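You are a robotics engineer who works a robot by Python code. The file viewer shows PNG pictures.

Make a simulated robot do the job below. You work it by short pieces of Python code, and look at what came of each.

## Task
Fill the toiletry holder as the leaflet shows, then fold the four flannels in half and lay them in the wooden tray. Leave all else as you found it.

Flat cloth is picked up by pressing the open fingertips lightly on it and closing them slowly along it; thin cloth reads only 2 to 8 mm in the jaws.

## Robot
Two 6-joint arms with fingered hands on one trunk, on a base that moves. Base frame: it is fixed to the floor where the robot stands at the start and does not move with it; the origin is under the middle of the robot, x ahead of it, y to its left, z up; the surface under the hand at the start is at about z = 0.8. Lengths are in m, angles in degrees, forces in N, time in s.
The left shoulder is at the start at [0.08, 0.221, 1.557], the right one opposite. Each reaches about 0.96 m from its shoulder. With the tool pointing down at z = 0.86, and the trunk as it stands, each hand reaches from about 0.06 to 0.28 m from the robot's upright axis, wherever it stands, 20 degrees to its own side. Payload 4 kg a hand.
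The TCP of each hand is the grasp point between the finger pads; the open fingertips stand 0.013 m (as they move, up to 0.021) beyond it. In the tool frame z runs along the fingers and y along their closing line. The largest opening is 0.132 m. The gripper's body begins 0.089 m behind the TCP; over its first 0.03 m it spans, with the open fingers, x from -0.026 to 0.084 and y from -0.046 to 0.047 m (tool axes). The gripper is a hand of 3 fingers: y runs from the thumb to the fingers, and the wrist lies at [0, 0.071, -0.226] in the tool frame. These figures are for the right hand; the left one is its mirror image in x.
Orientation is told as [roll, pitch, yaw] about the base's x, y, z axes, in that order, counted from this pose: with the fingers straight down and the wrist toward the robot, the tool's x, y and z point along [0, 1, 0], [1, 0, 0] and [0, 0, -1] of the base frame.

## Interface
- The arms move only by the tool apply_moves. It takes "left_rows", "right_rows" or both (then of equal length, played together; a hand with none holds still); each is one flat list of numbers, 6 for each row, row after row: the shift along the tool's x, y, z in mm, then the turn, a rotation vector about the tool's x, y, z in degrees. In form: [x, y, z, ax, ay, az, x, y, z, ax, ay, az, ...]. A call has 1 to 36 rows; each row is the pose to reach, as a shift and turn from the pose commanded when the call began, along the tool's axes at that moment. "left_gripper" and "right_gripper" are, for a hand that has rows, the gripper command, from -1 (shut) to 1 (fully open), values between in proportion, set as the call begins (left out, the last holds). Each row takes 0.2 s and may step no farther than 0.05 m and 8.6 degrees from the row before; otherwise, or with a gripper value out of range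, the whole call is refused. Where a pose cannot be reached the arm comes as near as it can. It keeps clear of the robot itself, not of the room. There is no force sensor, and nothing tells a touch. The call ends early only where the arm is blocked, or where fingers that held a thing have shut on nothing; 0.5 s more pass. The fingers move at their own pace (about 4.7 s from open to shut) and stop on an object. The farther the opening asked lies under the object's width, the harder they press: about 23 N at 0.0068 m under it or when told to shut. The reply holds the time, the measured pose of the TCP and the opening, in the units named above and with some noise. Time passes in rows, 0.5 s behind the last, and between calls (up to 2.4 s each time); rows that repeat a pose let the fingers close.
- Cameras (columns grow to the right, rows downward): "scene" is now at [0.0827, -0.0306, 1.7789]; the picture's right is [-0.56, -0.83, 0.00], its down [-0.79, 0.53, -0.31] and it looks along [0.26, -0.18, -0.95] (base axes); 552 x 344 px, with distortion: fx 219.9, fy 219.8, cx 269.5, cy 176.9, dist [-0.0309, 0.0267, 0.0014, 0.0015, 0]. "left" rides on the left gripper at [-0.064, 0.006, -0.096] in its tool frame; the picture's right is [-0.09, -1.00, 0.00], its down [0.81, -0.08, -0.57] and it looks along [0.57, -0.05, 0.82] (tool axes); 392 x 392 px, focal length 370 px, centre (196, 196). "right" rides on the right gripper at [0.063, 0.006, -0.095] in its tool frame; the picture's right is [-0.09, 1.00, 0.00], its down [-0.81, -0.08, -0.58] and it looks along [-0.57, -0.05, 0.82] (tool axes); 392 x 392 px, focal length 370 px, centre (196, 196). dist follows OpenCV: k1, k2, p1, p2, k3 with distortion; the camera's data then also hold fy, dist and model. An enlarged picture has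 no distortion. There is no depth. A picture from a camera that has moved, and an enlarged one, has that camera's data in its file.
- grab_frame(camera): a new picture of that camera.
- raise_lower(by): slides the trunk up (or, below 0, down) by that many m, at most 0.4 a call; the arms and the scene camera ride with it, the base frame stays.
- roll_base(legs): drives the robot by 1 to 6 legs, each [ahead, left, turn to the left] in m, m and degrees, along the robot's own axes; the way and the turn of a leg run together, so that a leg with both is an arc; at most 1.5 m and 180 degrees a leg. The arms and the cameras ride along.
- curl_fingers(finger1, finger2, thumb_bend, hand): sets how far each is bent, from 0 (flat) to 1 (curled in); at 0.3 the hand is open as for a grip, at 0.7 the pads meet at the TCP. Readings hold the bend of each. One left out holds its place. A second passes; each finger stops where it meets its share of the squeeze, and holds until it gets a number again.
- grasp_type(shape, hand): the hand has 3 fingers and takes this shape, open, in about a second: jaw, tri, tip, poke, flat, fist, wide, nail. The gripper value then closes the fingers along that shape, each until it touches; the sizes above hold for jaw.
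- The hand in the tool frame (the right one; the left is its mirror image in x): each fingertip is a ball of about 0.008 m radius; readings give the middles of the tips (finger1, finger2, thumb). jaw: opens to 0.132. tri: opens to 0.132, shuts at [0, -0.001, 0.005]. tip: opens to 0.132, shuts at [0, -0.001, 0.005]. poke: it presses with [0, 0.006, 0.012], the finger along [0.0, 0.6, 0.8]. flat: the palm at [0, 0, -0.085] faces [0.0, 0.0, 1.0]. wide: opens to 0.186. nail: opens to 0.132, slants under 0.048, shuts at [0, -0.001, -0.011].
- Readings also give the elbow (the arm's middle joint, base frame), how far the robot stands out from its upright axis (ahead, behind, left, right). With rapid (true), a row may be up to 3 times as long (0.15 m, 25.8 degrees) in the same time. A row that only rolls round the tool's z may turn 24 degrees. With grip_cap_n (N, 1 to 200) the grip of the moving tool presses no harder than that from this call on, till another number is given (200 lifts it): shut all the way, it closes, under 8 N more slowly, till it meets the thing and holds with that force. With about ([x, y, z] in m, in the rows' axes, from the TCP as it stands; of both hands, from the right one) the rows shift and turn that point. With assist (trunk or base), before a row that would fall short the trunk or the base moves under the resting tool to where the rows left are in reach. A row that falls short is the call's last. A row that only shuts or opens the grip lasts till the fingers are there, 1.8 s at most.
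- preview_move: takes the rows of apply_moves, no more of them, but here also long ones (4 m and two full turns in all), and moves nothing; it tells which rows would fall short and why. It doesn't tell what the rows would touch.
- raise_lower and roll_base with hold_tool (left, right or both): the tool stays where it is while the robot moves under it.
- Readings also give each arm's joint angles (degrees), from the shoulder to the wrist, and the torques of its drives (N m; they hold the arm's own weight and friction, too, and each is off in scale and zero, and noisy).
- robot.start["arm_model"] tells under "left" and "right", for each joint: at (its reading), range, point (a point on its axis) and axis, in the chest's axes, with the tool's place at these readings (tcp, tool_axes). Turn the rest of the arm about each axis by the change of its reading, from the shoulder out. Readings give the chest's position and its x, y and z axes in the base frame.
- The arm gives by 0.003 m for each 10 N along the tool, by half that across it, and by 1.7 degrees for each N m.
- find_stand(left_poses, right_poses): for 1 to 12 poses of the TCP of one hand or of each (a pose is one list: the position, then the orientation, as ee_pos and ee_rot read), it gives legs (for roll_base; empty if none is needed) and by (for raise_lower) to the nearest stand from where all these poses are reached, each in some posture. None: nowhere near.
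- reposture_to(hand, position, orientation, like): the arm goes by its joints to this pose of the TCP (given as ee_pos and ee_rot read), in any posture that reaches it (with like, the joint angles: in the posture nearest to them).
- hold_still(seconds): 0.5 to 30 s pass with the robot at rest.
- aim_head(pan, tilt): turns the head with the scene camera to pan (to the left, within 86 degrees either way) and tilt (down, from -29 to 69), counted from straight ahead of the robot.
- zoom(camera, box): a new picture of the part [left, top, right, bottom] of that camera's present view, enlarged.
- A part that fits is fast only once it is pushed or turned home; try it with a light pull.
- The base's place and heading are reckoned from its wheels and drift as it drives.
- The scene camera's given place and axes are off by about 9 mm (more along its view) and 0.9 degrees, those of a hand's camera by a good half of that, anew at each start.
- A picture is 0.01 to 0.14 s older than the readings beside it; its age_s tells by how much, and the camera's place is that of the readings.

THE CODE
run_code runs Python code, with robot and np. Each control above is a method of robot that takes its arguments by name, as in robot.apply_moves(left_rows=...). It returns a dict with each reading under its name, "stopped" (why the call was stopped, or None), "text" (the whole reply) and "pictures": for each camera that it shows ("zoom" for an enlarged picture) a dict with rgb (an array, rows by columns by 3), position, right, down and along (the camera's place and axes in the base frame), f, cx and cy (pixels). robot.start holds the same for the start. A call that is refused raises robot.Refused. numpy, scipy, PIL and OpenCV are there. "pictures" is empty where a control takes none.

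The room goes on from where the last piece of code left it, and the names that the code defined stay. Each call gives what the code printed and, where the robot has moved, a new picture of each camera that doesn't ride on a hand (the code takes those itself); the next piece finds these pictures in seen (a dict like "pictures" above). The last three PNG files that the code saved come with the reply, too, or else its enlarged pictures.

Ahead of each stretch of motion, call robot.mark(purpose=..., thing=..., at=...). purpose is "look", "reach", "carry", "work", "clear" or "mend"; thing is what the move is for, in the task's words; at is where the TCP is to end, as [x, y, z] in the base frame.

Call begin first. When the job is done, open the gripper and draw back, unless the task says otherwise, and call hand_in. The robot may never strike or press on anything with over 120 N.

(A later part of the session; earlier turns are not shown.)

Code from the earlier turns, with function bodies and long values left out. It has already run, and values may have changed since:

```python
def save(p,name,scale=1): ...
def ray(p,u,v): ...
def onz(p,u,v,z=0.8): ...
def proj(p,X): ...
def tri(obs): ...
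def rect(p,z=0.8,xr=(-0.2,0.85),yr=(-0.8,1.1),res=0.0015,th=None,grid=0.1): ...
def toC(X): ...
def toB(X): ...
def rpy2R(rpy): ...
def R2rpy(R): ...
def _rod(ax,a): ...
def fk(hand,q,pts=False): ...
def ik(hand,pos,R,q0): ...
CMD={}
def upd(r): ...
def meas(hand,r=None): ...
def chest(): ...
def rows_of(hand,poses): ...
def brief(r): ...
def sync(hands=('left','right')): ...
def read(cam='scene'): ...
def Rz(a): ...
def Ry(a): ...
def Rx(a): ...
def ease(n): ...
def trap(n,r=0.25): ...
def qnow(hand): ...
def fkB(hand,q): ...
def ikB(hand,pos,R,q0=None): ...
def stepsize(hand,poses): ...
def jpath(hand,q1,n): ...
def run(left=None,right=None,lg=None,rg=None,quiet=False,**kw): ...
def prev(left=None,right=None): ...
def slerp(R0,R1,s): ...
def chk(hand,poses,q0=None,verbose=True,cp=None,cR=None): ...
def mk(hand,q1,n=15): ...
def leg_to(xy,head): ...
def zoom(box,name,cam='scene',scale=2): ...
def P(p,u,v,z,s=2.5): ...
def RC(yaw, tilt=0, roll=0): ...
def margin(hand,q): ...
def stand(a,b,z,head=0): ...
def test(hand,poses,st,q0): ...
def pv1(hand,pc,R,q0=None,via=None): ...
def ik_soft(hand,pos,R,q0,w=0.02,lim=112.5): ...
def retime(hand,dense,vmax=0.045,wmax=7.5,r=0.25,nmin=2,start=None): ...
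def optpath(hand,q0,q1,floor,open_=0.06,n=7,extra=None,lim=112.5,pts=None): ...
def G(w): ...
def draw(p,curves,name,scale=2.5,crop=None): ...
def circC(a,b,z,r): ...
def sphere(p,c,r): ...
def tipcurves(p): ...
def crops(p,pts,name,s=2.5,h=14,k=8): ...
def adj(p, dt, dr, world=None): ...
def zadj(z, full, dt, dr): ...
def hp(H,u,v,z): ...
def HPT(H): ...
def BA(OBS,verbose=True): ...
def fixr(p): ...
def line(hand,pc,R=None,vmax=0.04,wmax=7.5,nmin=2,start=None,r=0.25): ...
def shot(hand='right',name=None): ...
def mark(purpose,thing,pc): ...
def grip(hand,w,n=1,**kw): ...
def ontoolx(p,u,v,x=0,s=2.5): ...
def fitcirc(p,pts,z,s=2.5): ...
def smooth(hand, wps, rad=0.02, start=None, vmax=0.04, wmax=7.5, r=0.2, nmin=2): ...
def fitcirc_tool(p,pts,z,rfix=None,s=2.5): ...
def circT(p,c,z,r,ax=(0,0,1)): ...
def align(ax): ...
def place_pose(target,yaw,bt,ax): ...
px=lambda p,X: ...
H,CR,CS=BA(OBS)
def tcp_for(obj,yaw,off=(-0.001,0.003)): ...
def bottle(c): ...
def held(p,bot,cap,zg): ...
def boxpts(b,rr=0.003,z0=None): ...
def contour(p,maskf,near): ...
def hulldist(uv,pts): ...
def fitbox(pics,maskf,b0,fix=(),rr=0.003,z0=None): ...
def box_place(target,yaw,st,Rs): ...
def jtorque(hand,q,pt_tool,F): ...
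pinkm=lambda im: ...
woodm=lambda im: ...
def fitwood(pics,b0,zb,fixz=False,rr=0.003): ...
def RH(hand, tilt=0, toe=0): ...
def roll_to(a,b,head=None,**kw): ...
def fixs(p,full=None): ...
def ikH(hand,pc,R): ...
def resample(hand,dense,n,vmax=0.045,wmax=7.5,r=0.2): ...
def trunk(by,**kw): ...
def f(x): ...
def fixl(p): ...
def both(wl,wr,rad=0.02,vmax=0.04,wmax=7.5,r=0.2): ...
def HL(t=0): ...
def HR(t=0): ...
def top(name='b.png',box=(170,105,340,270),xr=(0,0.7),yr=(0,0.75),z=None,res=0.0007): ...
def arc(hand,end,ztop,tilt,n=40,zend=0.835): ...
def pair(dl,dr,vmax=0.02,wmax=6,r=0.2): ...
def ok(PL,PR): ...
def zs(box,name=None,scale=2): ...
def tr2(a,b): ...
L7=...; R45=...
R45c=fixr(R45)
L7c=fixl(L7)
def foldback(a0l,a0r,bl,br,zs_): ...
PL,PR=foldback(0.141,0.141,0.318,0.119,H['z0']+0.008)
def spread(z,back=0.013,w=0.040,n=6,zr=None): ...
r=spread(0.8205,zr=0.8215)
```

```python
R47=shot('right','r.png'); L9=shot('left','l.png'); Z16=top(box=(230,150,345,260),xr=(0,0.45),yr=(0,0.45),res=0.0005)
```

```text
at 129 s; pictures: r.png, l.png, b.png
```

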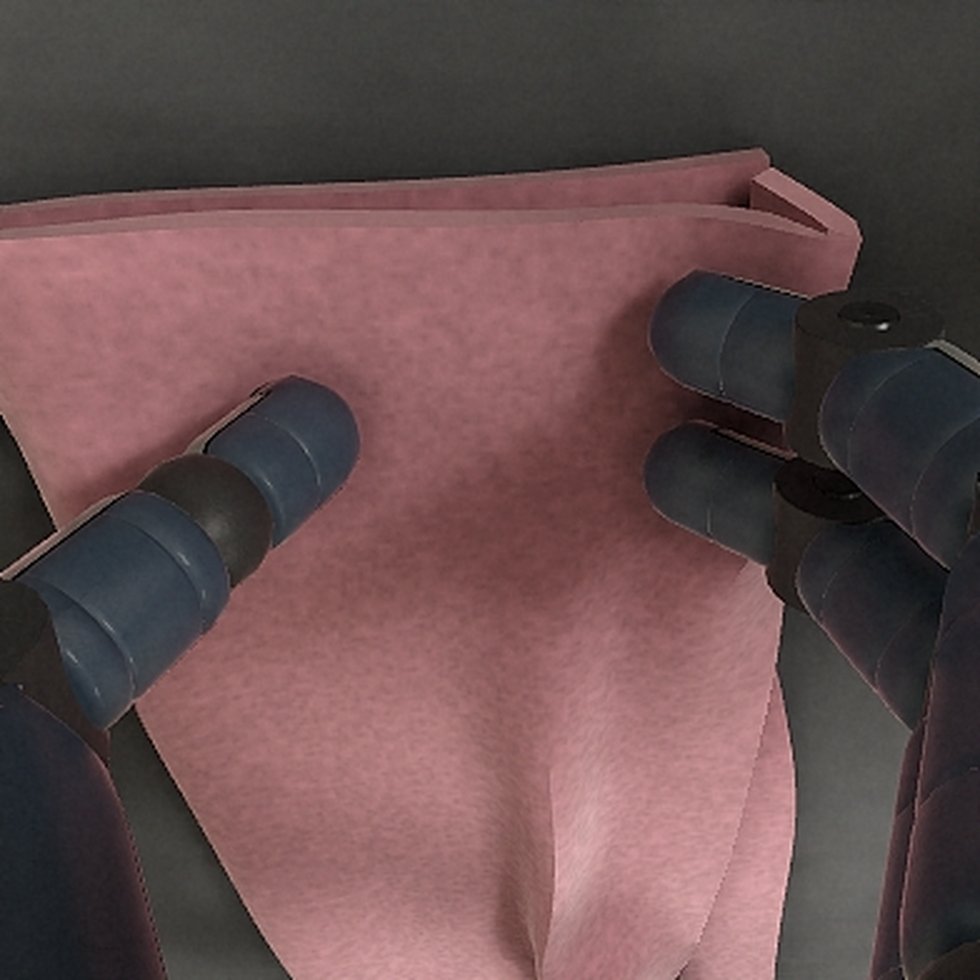

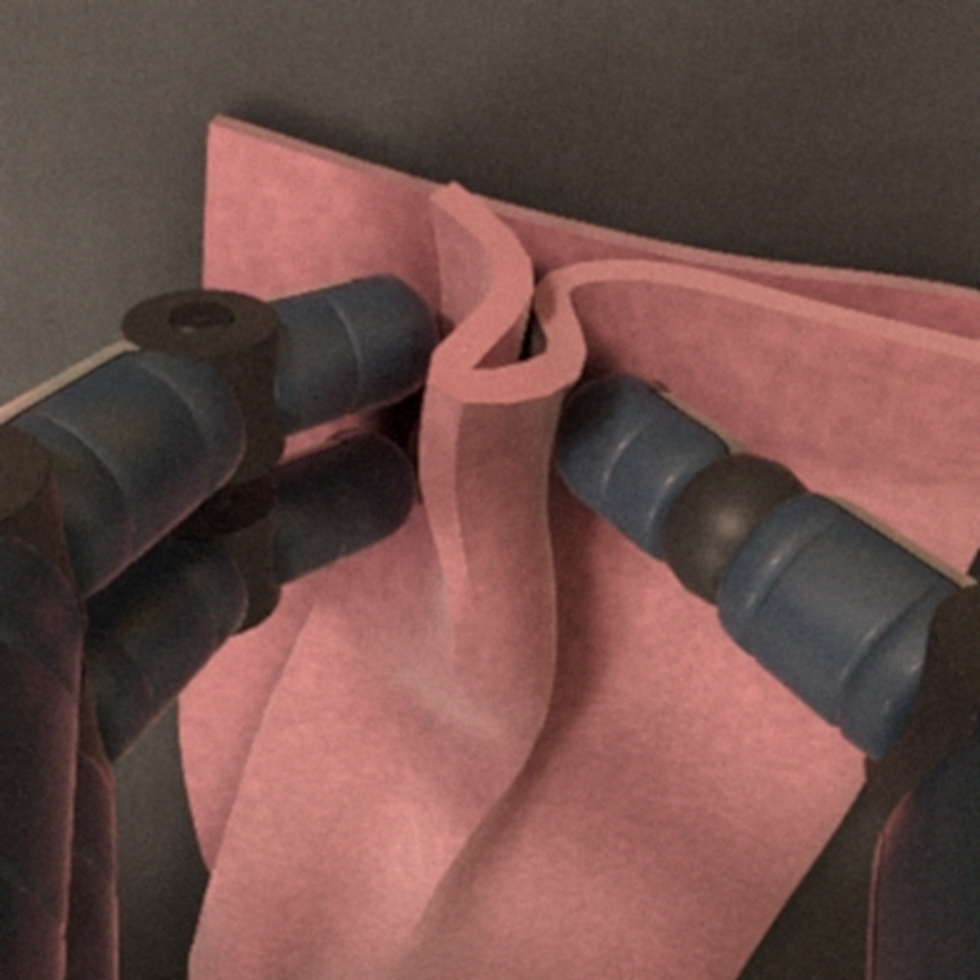

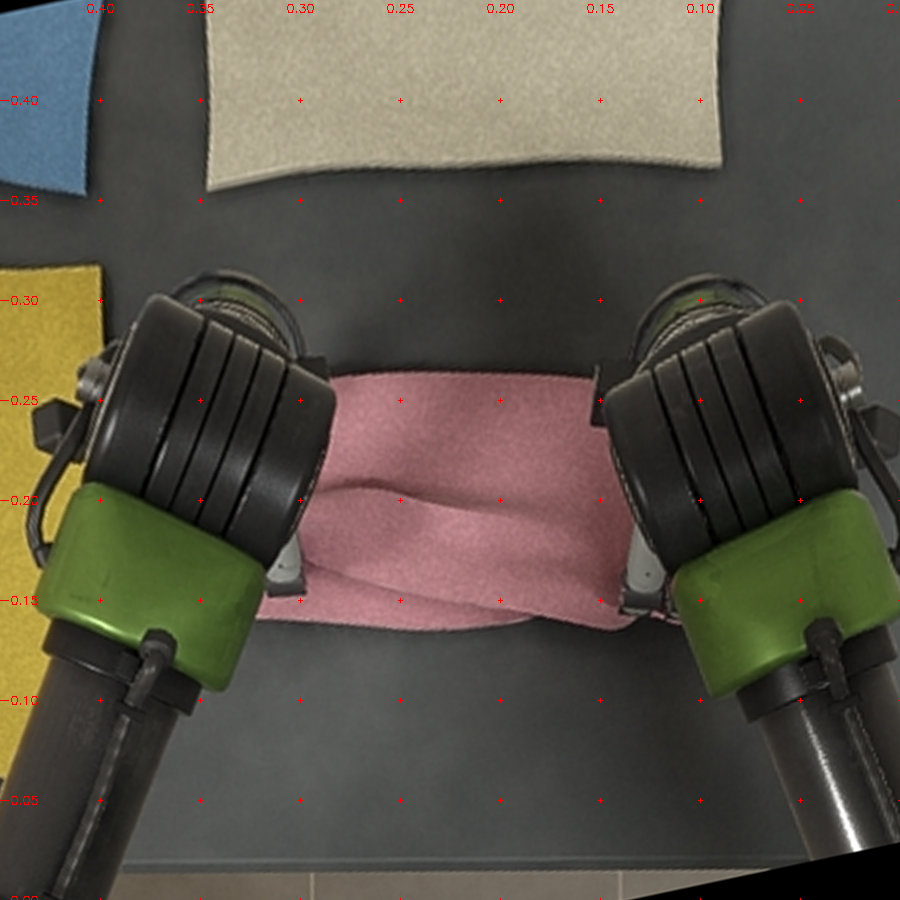

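```python
cl,cr=toC(CMD['left'][0]),toC(CMD['right'][0])
mark('clear','pink flannel',(0.168,0.121,0.855))
PL=[(toB((cl[0]+da,cl[1],z)),HL(1)) for da,z in ((0,0.824),(-0.001,0.829),(-0.003,0.837),(-0.006,0.846),(-0.010,0.853),(-0.013,0.856))]
PR=[(toB((cr[0]+da,cr[1],z)),HR(1)) for da,z in ((0,0.825),(-0.001,0.830),(-0.003,0.838),(-0.006,0.846),(-0.010,0.853),(-0.013,0.856))]
r=run(left=PL,right=PR,lg=G(0.056),rg=G(0.056))
R48=shot('right','r.png'); L10=shot('left','l.png'); Z17=top(box=(230,150,345,260),xr=(0,0.45),yr=(0,0.45),res=0.0005)
```

```text
t=130.7 stopped=None
 left C=[0.1689 0.3179 0.8558] rot=[0.0, -1.1, 162.5] w=0.0560 q=[-24.2, -10.7, 0.0, 115.6, -18.8, -70.6, -150.4]
 right C=[0.1686 0.1193 0.8559] rot=[-0.3, -0.8, 152.9] w=0.0551 q=[-24.5, -10.9, 0.0, 115.7, -19.1, -70.4, -149.6]
 base [-0.1562, 0.3006, -22.0] chest z 1.407
  err left [-0.1 -0.1 -0.2] mm 0.2 deg
  err right [-0.4  0.3 -0.1] mm 0.5 deg
at 131 s; pictures: scene, r.png, l.png, b.png
```

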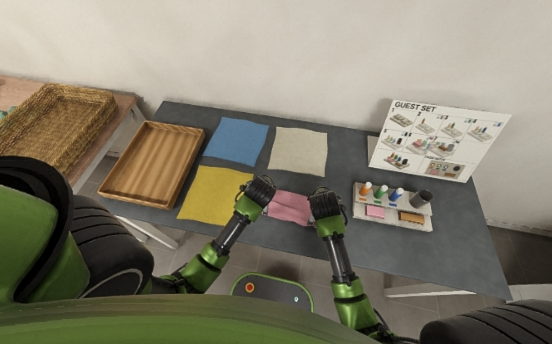

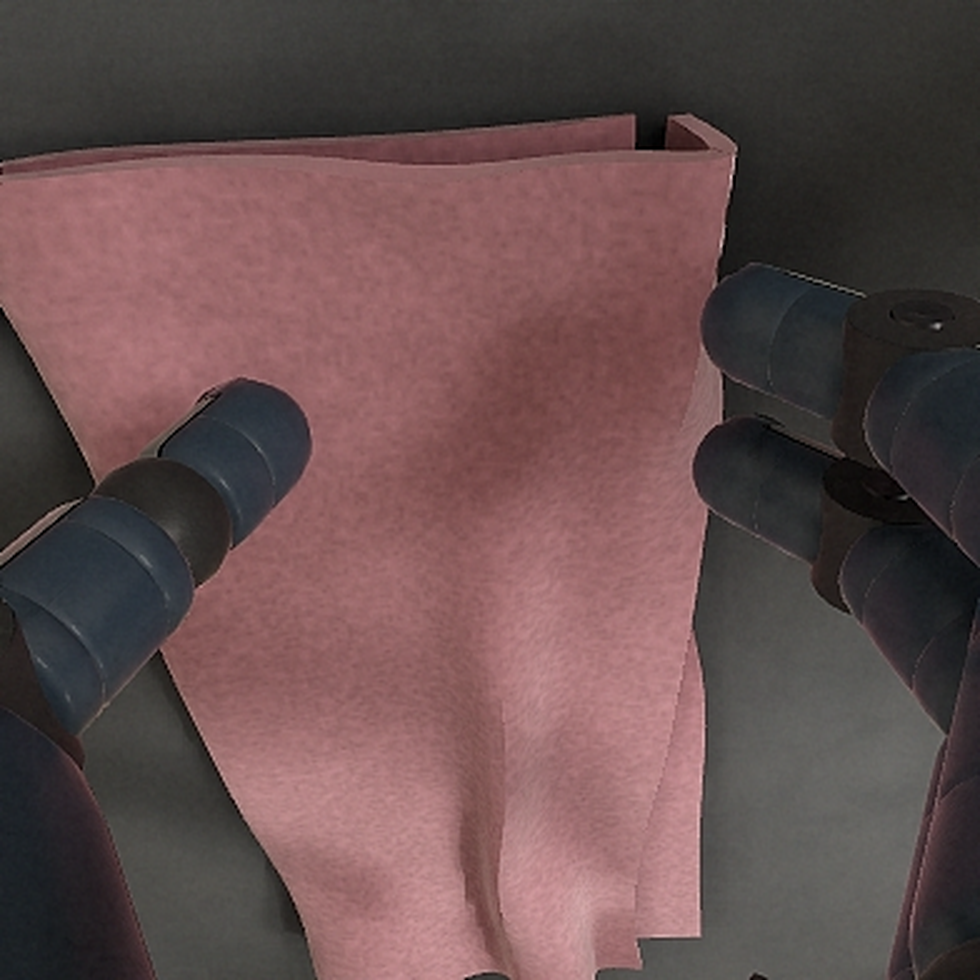

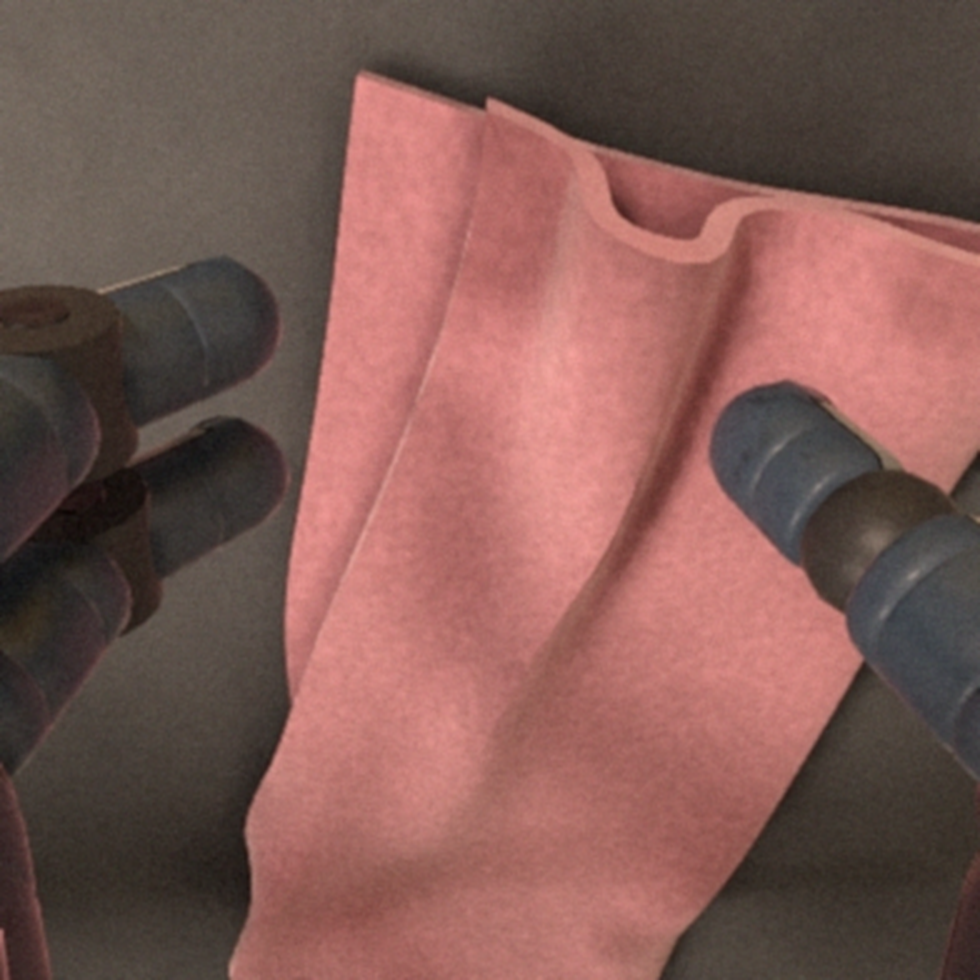

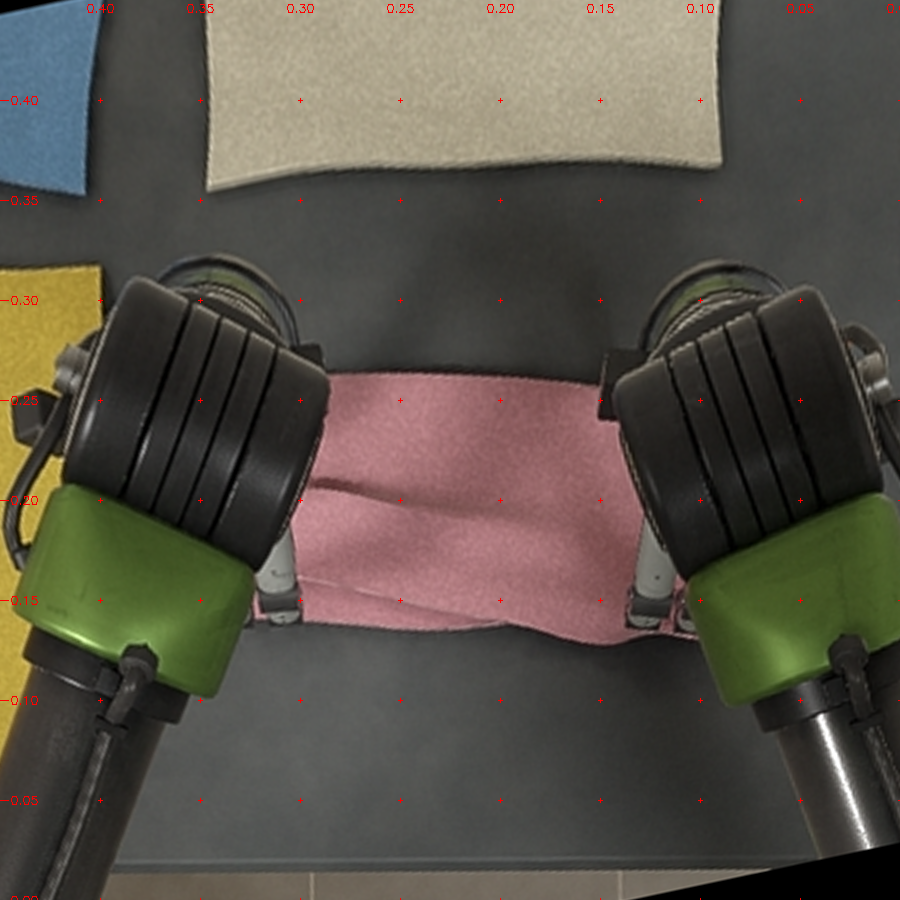

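```python
R48c=fixr(R48); L10c=fixl(L10); z1=H['z0']+0.004; z2=H['z0']+0.008
print('R bottom corner',P(R48c,634,120,z1),'top curl',P(R48c,735,152,z2+0.005),'tip',P(R48c,668,120,z1-0.002),'top edge',[P(R48c,u,v,z2) for u,v in [(715,290),(722,400),(700,560),(680,700)]])
print('L bottom',[P(L10c,u,v,z1) for u,v in [(360,75),(330,290),(290,560)]],'top',[P(L10c,u,v,z2) for u,v in [(488,102),(465,240),(430,365),(350,560)]],'hump',[P(L10c,u,v,z2) for u,v in [(575,145),(775,203)]])
print('crease L',P(L10c,975,455,z2),P(L10c,860,665,z2),'R',P(R48c,2,310,z2),P(R48c,160,655,z2))
```

```text
R bottom corner [0.1417 0.0948 0.8052] top curl [0.1273 0.1001 0.8142] tip [0.1359 0.0963 0.8032] top edge [array([0.1304, 0.1253, 0.8092]), array([0.1299, 0.1483, 0.8092]), array([0.1359, 0.1878, 0.8092]), array([0.1428, 0.2318, 0.8092])]
L bottom [array([0.1423, 0.3484, 0.8052]), array([0.1402, 0.3125, 0.8052]), array([0.136 , 0.2496, 0.8052])] top [array([0.1623, 0.3488, 0.8092]), array([0.1621, 0.327 , 0.8092]), array([0.1594, 0.3031, 0.8092]), array([0.1489, 0.2553, 0.8092])] hump [array([0.1766, 0.3449, 0.8092]), array([0.2102, 0.3416, 0.8092])]
crease L [0.2637 0.3024 0.8092] [0.2643 0.2456 0.8092] R [0.2573 0.1063 0.8092] [0.2622 0.194  0.8092]
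at 131 s; pictures: none, as the robot has not moved
```

```python
mark('work','pink flannel',(0.207,0.123,0.821))
WL=[(0.182,0.857,-4),(0.197,0.850,-10),(0.203,0.838,-12),(0.203,0.8305,-12),(0.203,0.828,-12),(0.200,0.828,-12),(0.195,0.828,-12),(0.189,0.828,-12),(0.184,0.828,-12),(0.1825,0.828,-12),(0.1825,0.833,-12),(0.1825,0.845,-8),(0.181,0.853,-2),(0.180,0.855,1)]
WR=[(0.175,0.852,1),(0.184,0.843,1),(0.188,0.831,1),(0.188,0.8235,1),(0.188,0.821,1),(0.191,0.821,1),(0.196,0.821,1),(0.201,0.821,1),(0.2055,0.821,1),(0.207,0.821,1),(0.207,0.827,1),(0.203,0.842,1),(0.19,0.853,1),(0.180,0.855,1)]
PL=[(toB((a,0.319,z)),HL(t)) for a,z,t in WL]; PR=[(toB((a,0.123,z)),HR(t)) for a,z,t in WR]
if ok(PL,PR):
    r=run(left=PL,right=PR); R49=shot('right','r.png'); L11=shot('left','l.png'); Z18=top(box=(230,150,345,260),xr=(0,0.45),yr=(0,0.45),res=0.0005)
```

```text
t=134.0 stopped=None
 left C=[0.1802 0.3196 0.8554] rot=[0.0, -1.0, 162.8] w=0.0566 q=[-23.2, -9.3, 0.0, 114.2, -18.4, -70.3, -151.1]
 right C=[0.1801 0.1235 0.8551] rot=[-0.3, -0.8, 153.0] w=0.0559 q=[-24.4, -9.1, 0.0, 114.0, -19.0, -70.4, -149.8]
 base [-0.1562, 0.3006, -22.0] chest z 1.407
  err left [0.2 0.6 0.4] mm 0.1 deg
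  err right [0.1 0.5 0.1] mm 0.5 deg
at 134 s; pictures: scene, r.png, l.png, b.png
```

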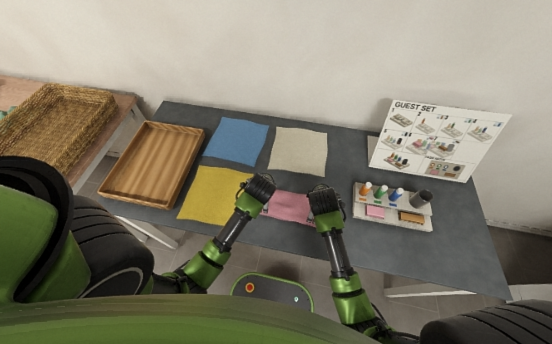

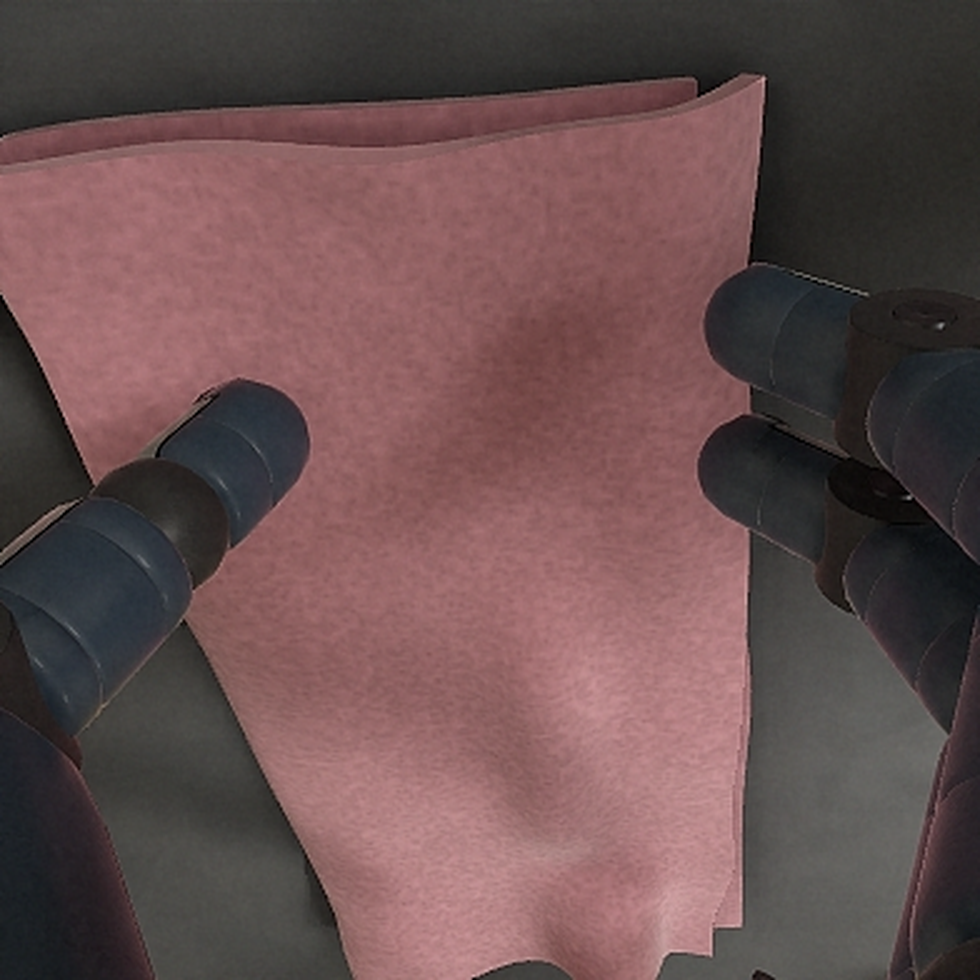

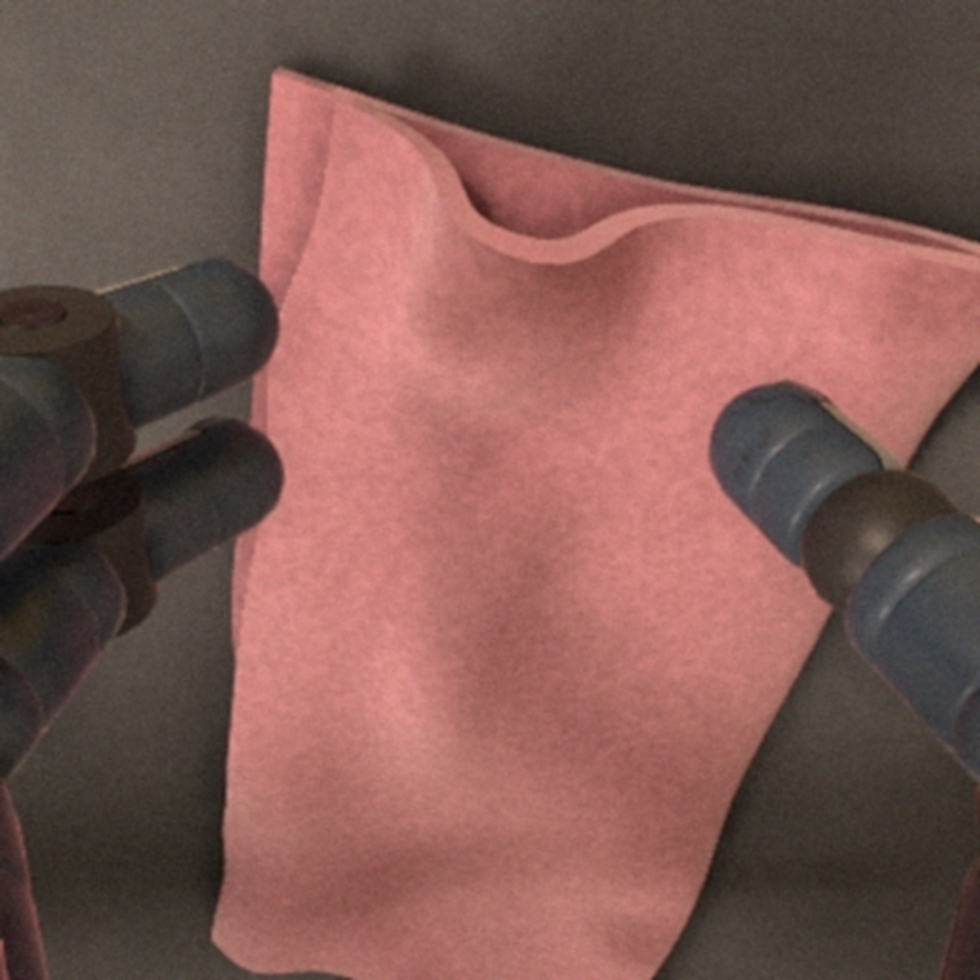

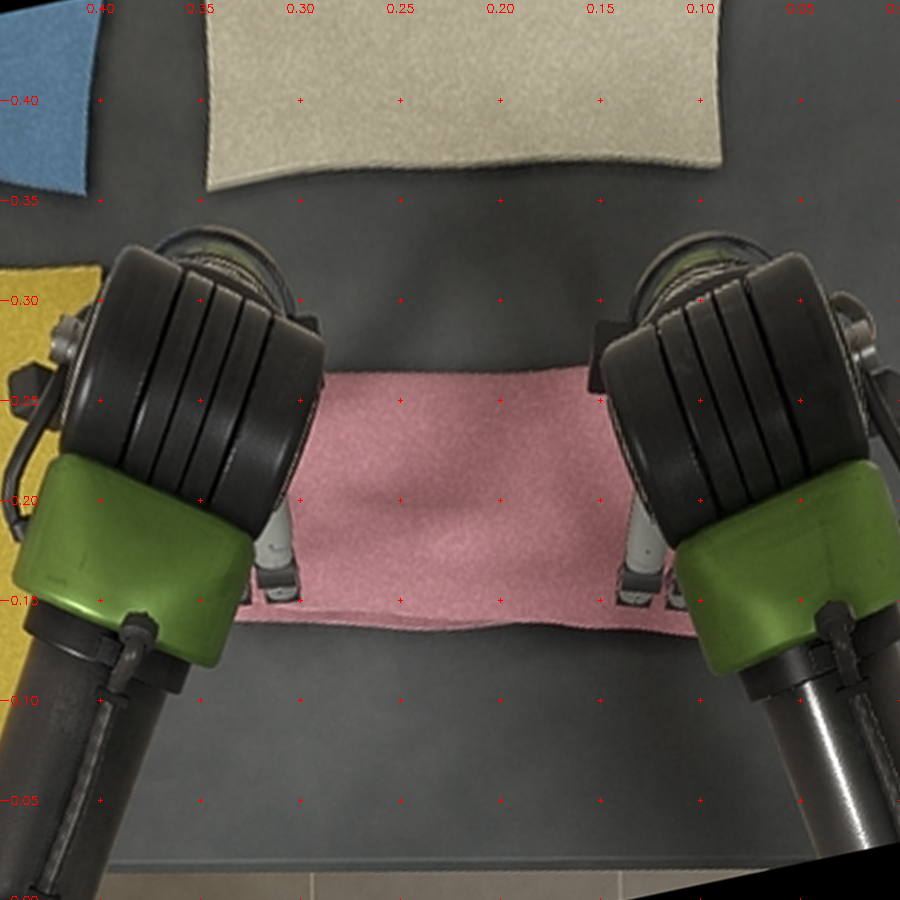

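```python
def scoop_pose(hand,ath,b,sep,zs_,thick=0.008,press=0.0012):
    # fingertips on the surface zs_, thumb on cloth of the given thickness, its middle at a=ath
    Hf=HL if hand=='left' else HR
    t=-np.degrees(np.arcsin(np.clip((thick-0.0011-0.0005)/sep,0,0.24))); R=Hf(t)
    th=toC(R@[0,-(sep/2+0.0005),0.004]); fi=toC(R@[0,sep/2-0.0005,0.005])
    return toB((ath-th[0],b,zs_+0.008-press-fi[2])),R
ATH={'left':0.203,'right':0.201}; BB={'left':0.319,'right':0.124}; SEP=0.078
mark('reach','pink flannel',(0.162,0.124,0.818))
Ps={}
for h in ATH:
    p_,R=scoop_pose(h,ATH[h],BB[h],SEP,H['z0']); c=toC(p_); print(h,c)
    Ps[h]=smooth(h,[(c+[0,0,0.022],R),(c+[0,0,0.006],R)],rad=0.006,vmax=0.014,nmin=4)+[(p_+[0,0,0.002],R),(p_,R)]
r=run(left=Ps['left'],right=Ps['right'],lg=G(SEP-0.016),rg=G(SEP-0.016))
R50=shot('right','r.png'); L12=shot('left','l.png')
```

```text
left [0.1635 0.319  0.8161]
right [0.1615 0.124  0.8161]
t=135.5 stopped=None
 left C=[0.1634 0.319  0.8174] rot=[0.3, 4.6, 162.9] w=0.0614 q=[-26.4, -15.1, 0.0, 111.6, -25.1, -58.9, -142.8]
 right C=[0.1612 0.1246 0.8176] rot=[-0.5, 5.0, 152.9] w=0.0617 q=[-28.1, -15.1, 0.0, 111.6, -26.2, -59.2, -140.8]
 base [-0.1562, 0.3006, -22.0] chest z 1.407
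  err left [-0.1  0.   1.3] mm 0.2 deg
  err right [-0.3  0.6  1.5] mm 0.4 deg
at 136 s; pictures: scene, r.png, l.png
```

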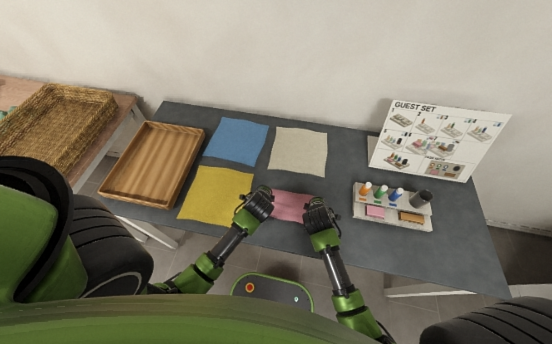

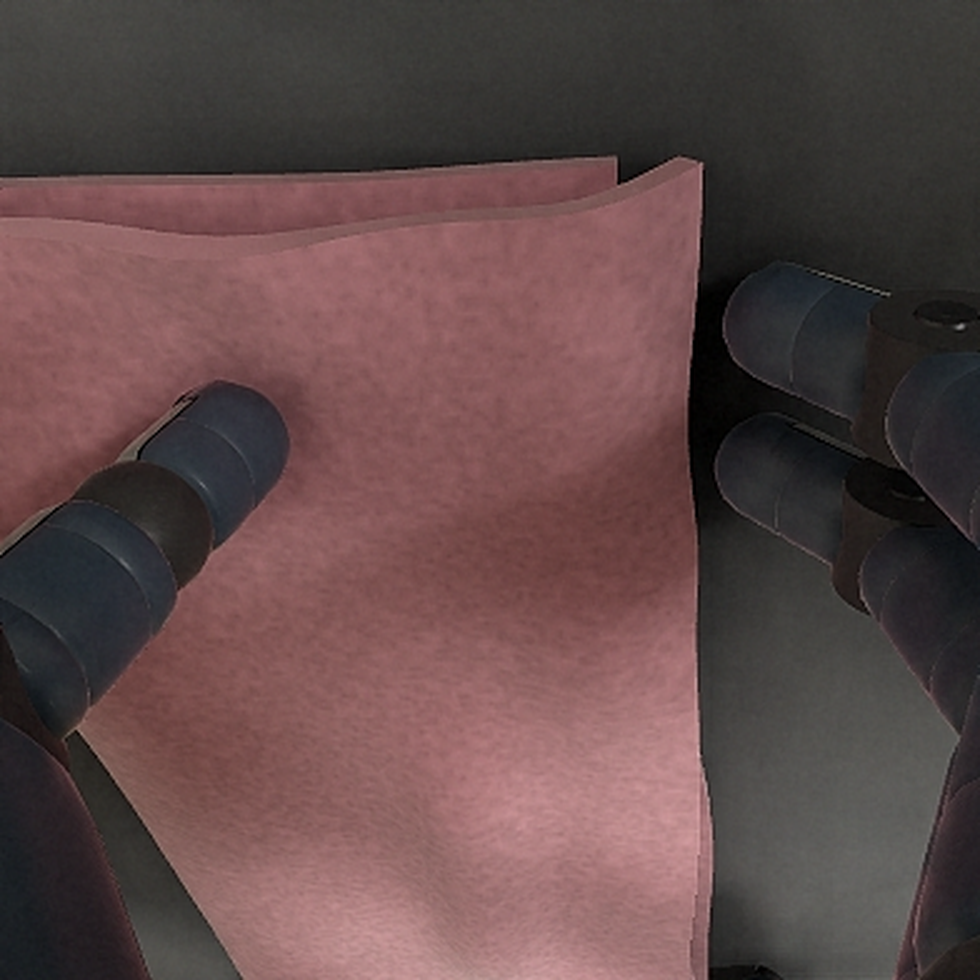

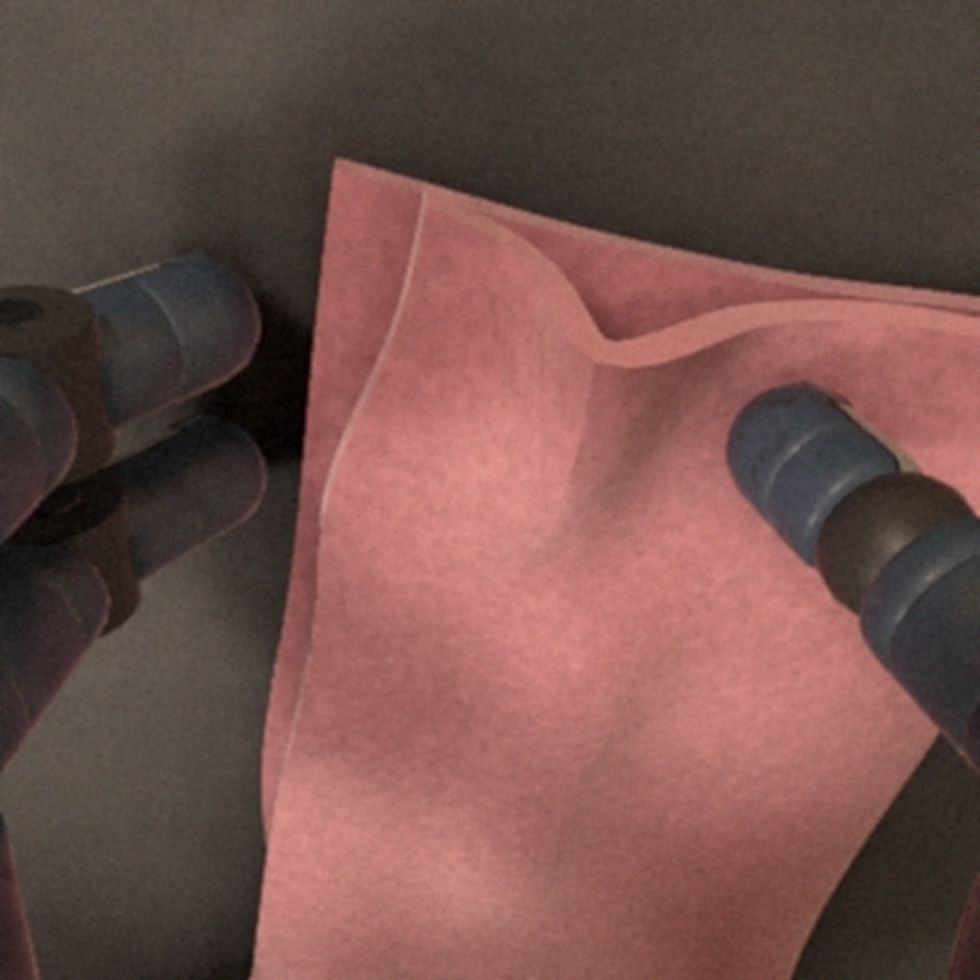

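```python
def scoop_close(ATH,BB,SEP,zs_,thick=0.008,send=0.030,n=11):
    Ps={h:[scoop_pose(h,ATH[h],BB[h],max(send,SEP-0.028*(0.2*(i+1)+0.05)),zs_,thick,press=0.0012+0.0012*min(1,i/8)) for i in range(n)] for h in ATH}
    r=run(left=Ps['left'],right=Ps['right'],lg=-1,rg=-1); print(r['left_fingertips'],r['right_fingertips']); return r
r=scoop_close(ATH,BB,SEP,H['z0'])
R51=shot('right','r.png'); L13=shot('left','l.png'); Z19=top(box=(230,150,345,260),xr=(0,0.45),yr=(0,0.45),res=0.0005)
```

```text
t=138.3 stopped=None
 left C=[0.1832 0.3188 0.8209] rot=[0.7, 11.8, 162.6] w=0.0148 q=[-26.8, -15.5, 0.0, 110.4, -30.8, -51.8, -138.5]
 right C=[0.1807 0.1246 0.8204] rot=[-1.0, 11.5, 152.8] w=0.0207 q=[-28.4, -15.3, 0.0, 110.2, -31.8, -52.9, -136.6]
 base [-0.1562, 0.3006, -22.0] chest z 1.407
  err left [-3.8 -0.2  6.2] mm 0.6 deg
  err right [-4.3  0.6  5.7] mm 0.8 deg
[[-0.0119, 0.0414, 0.0036], [0.0113, 0.0131, 0.0064], [0.0003, -0.0066, 0.0043]] [[0.0124, 0.0392, 0.0028], [-0.0121, 0.0153, 0.0061], [-0.0002, -0.0061, 0.0019]]
at 139 s; pictures: scene, r.png, l.png, b.png
```

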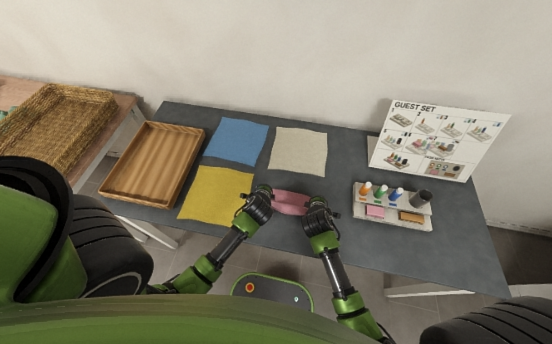

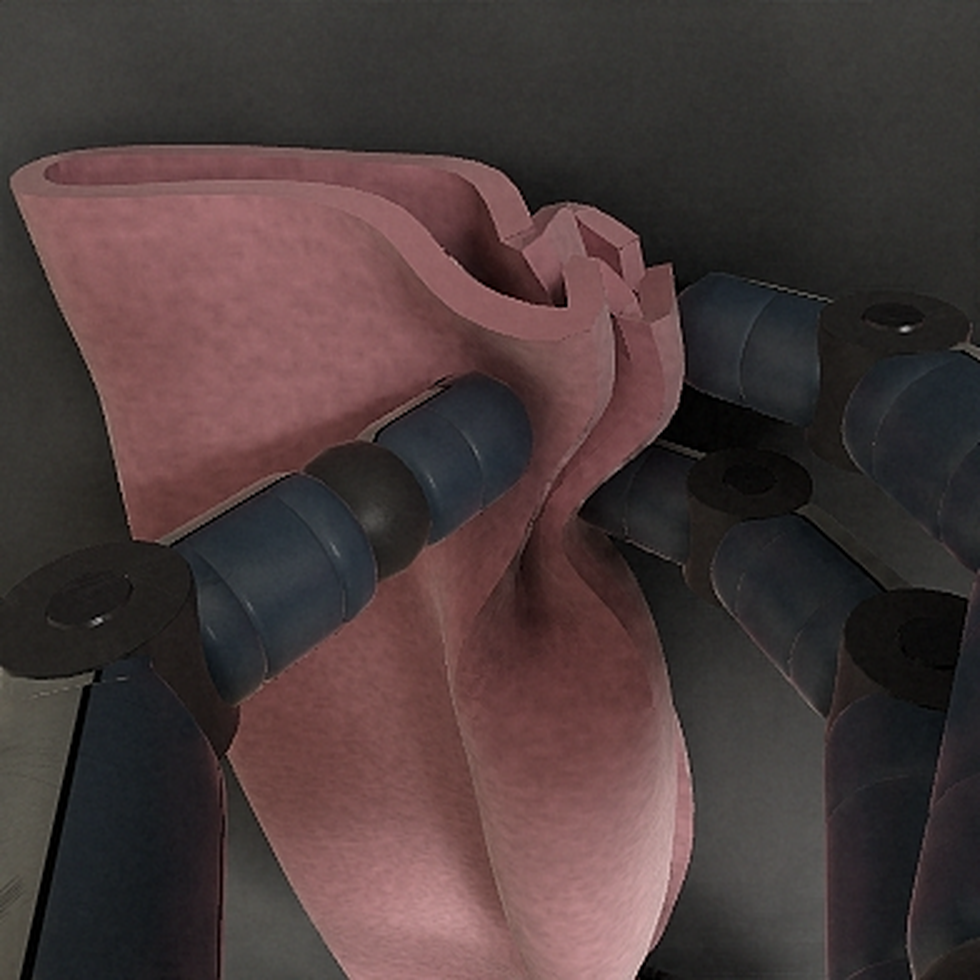

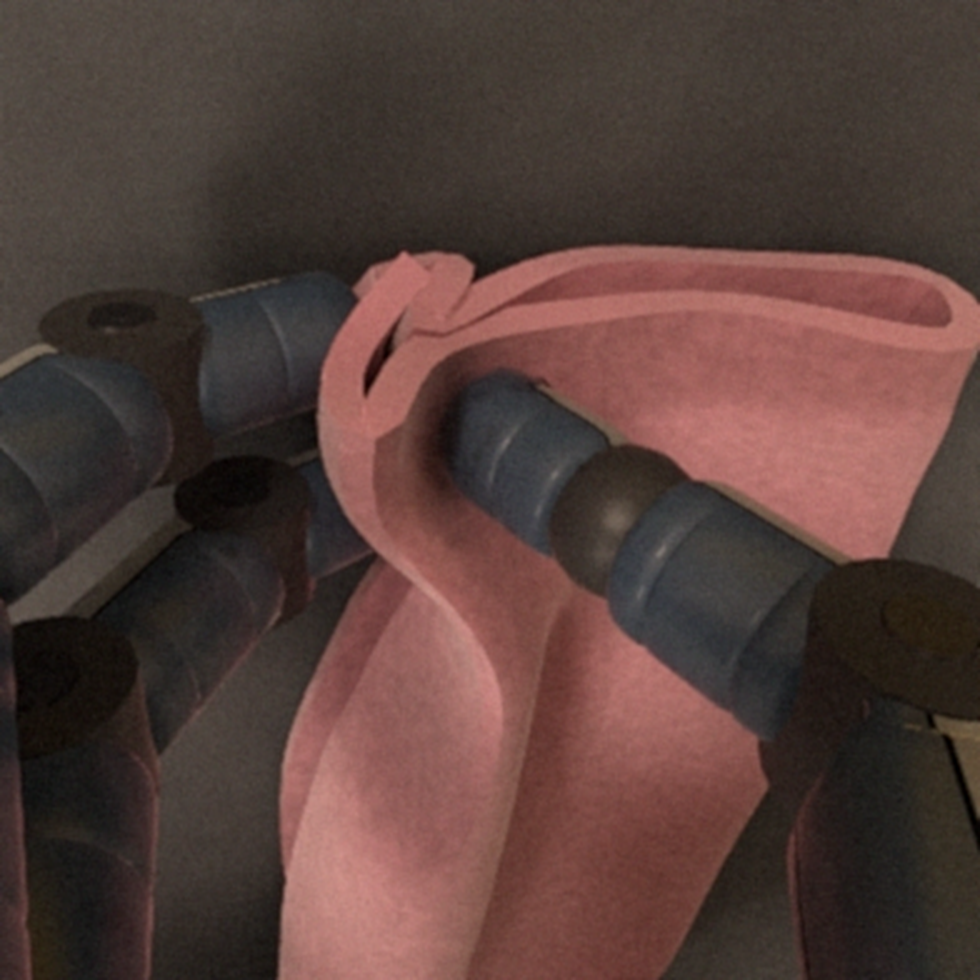

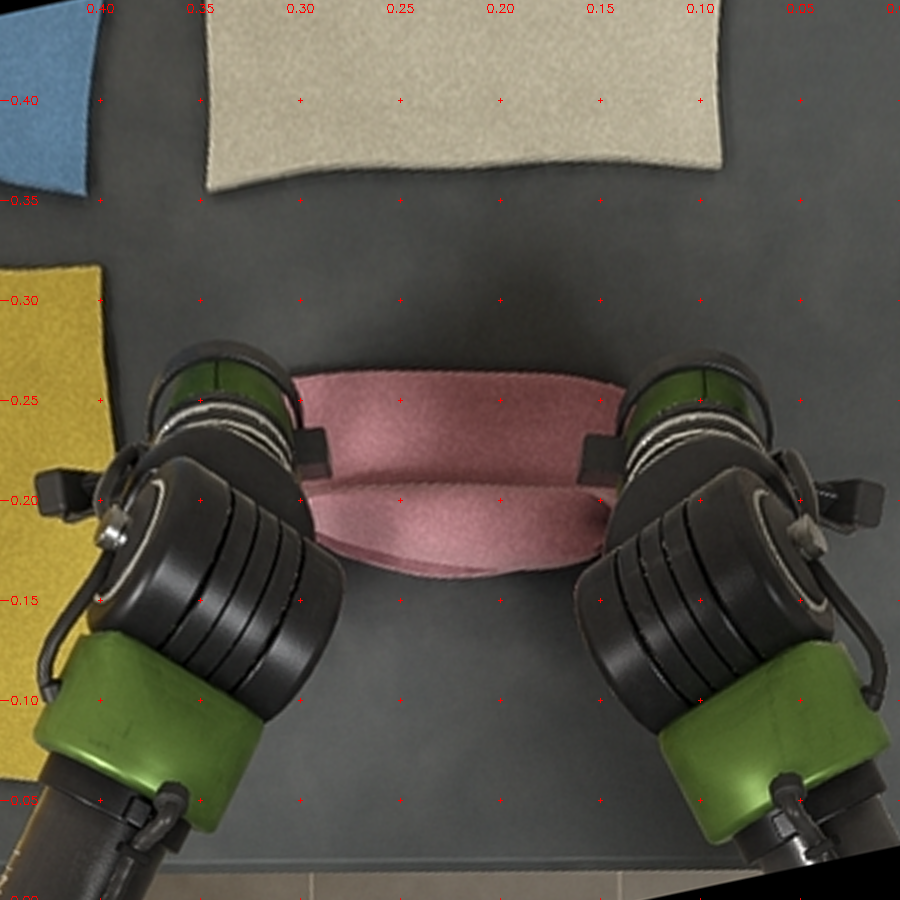

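```python
cl,cr=toC(CMD['left'][0]),toC(CMD['right'][0])
mark('carry','pink flannel',(0.2,0.124,0.94))
PL=[(toB((cl[0]-0.003,cl[1],z)),HL(t)) for z,t in ((0.820,-11),(0.824,-9),(0.827,-7),(0.830,-5))]
PR=[(toB((cr[0]-0.003,cr[1],z)),HR(t)) for z,t in ((0.820,-11),(0.824,-9),(0.827,-7),(0.830,-5))]
PL+=line('left',(0.21,0.319,0.945),HL(0),vmax=0.025,start=PL[-1],nmin=7); PR+=line('right',(0.21,0.124,0.945),HR(0),vmax=0.025,start=PR[-1],nmin=7)
if ok(PL,PR):
    r=run(left=PL,right=PR); print(r['left_fingertips'],r['right_fingertips'])
    R52=shot('right','r.png'); L14=shot('left','l.png'); Z20=zs([235,150,345,240],'z1.png')
```

```text
t=141.6 stopped=None
 left C=[0.2099 0.3194 0.9455] rot=[0.0, 0.1, 162.6] w=0.0023 q=[-21.5, -1.8, 0.0, 122.2, -16.7, -83.5, -157.4]
 right C=[0.2093 0.1243 0.9459] rot=[-0.2, 0.2, 152.8] w=0.0036 q=[-22.9, -1.5, 0.0, 122.0, -17.6, -83.9, -155.9]
 base [-0.1562, 0.3006, -22.0] chest z 1.407
  err left [-0.1  0.4  0.5] mm 0.1 deg
  err right [-0.7  0.3  0.9] mm 0.3 deg
[[-0.0126, 0.0217, 0.0034], [0.0125, 0.0151, 0.0078], [0.0006, 0.0012, 0.0016]] [[0.0118, 0.0256, 0.0038], [-0.0119, 0.0165, 0.0091], [0.0001, -0.0015, 0.0024]]
at 142 s; pictures: scene, r.png, l.png, z1.png
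```

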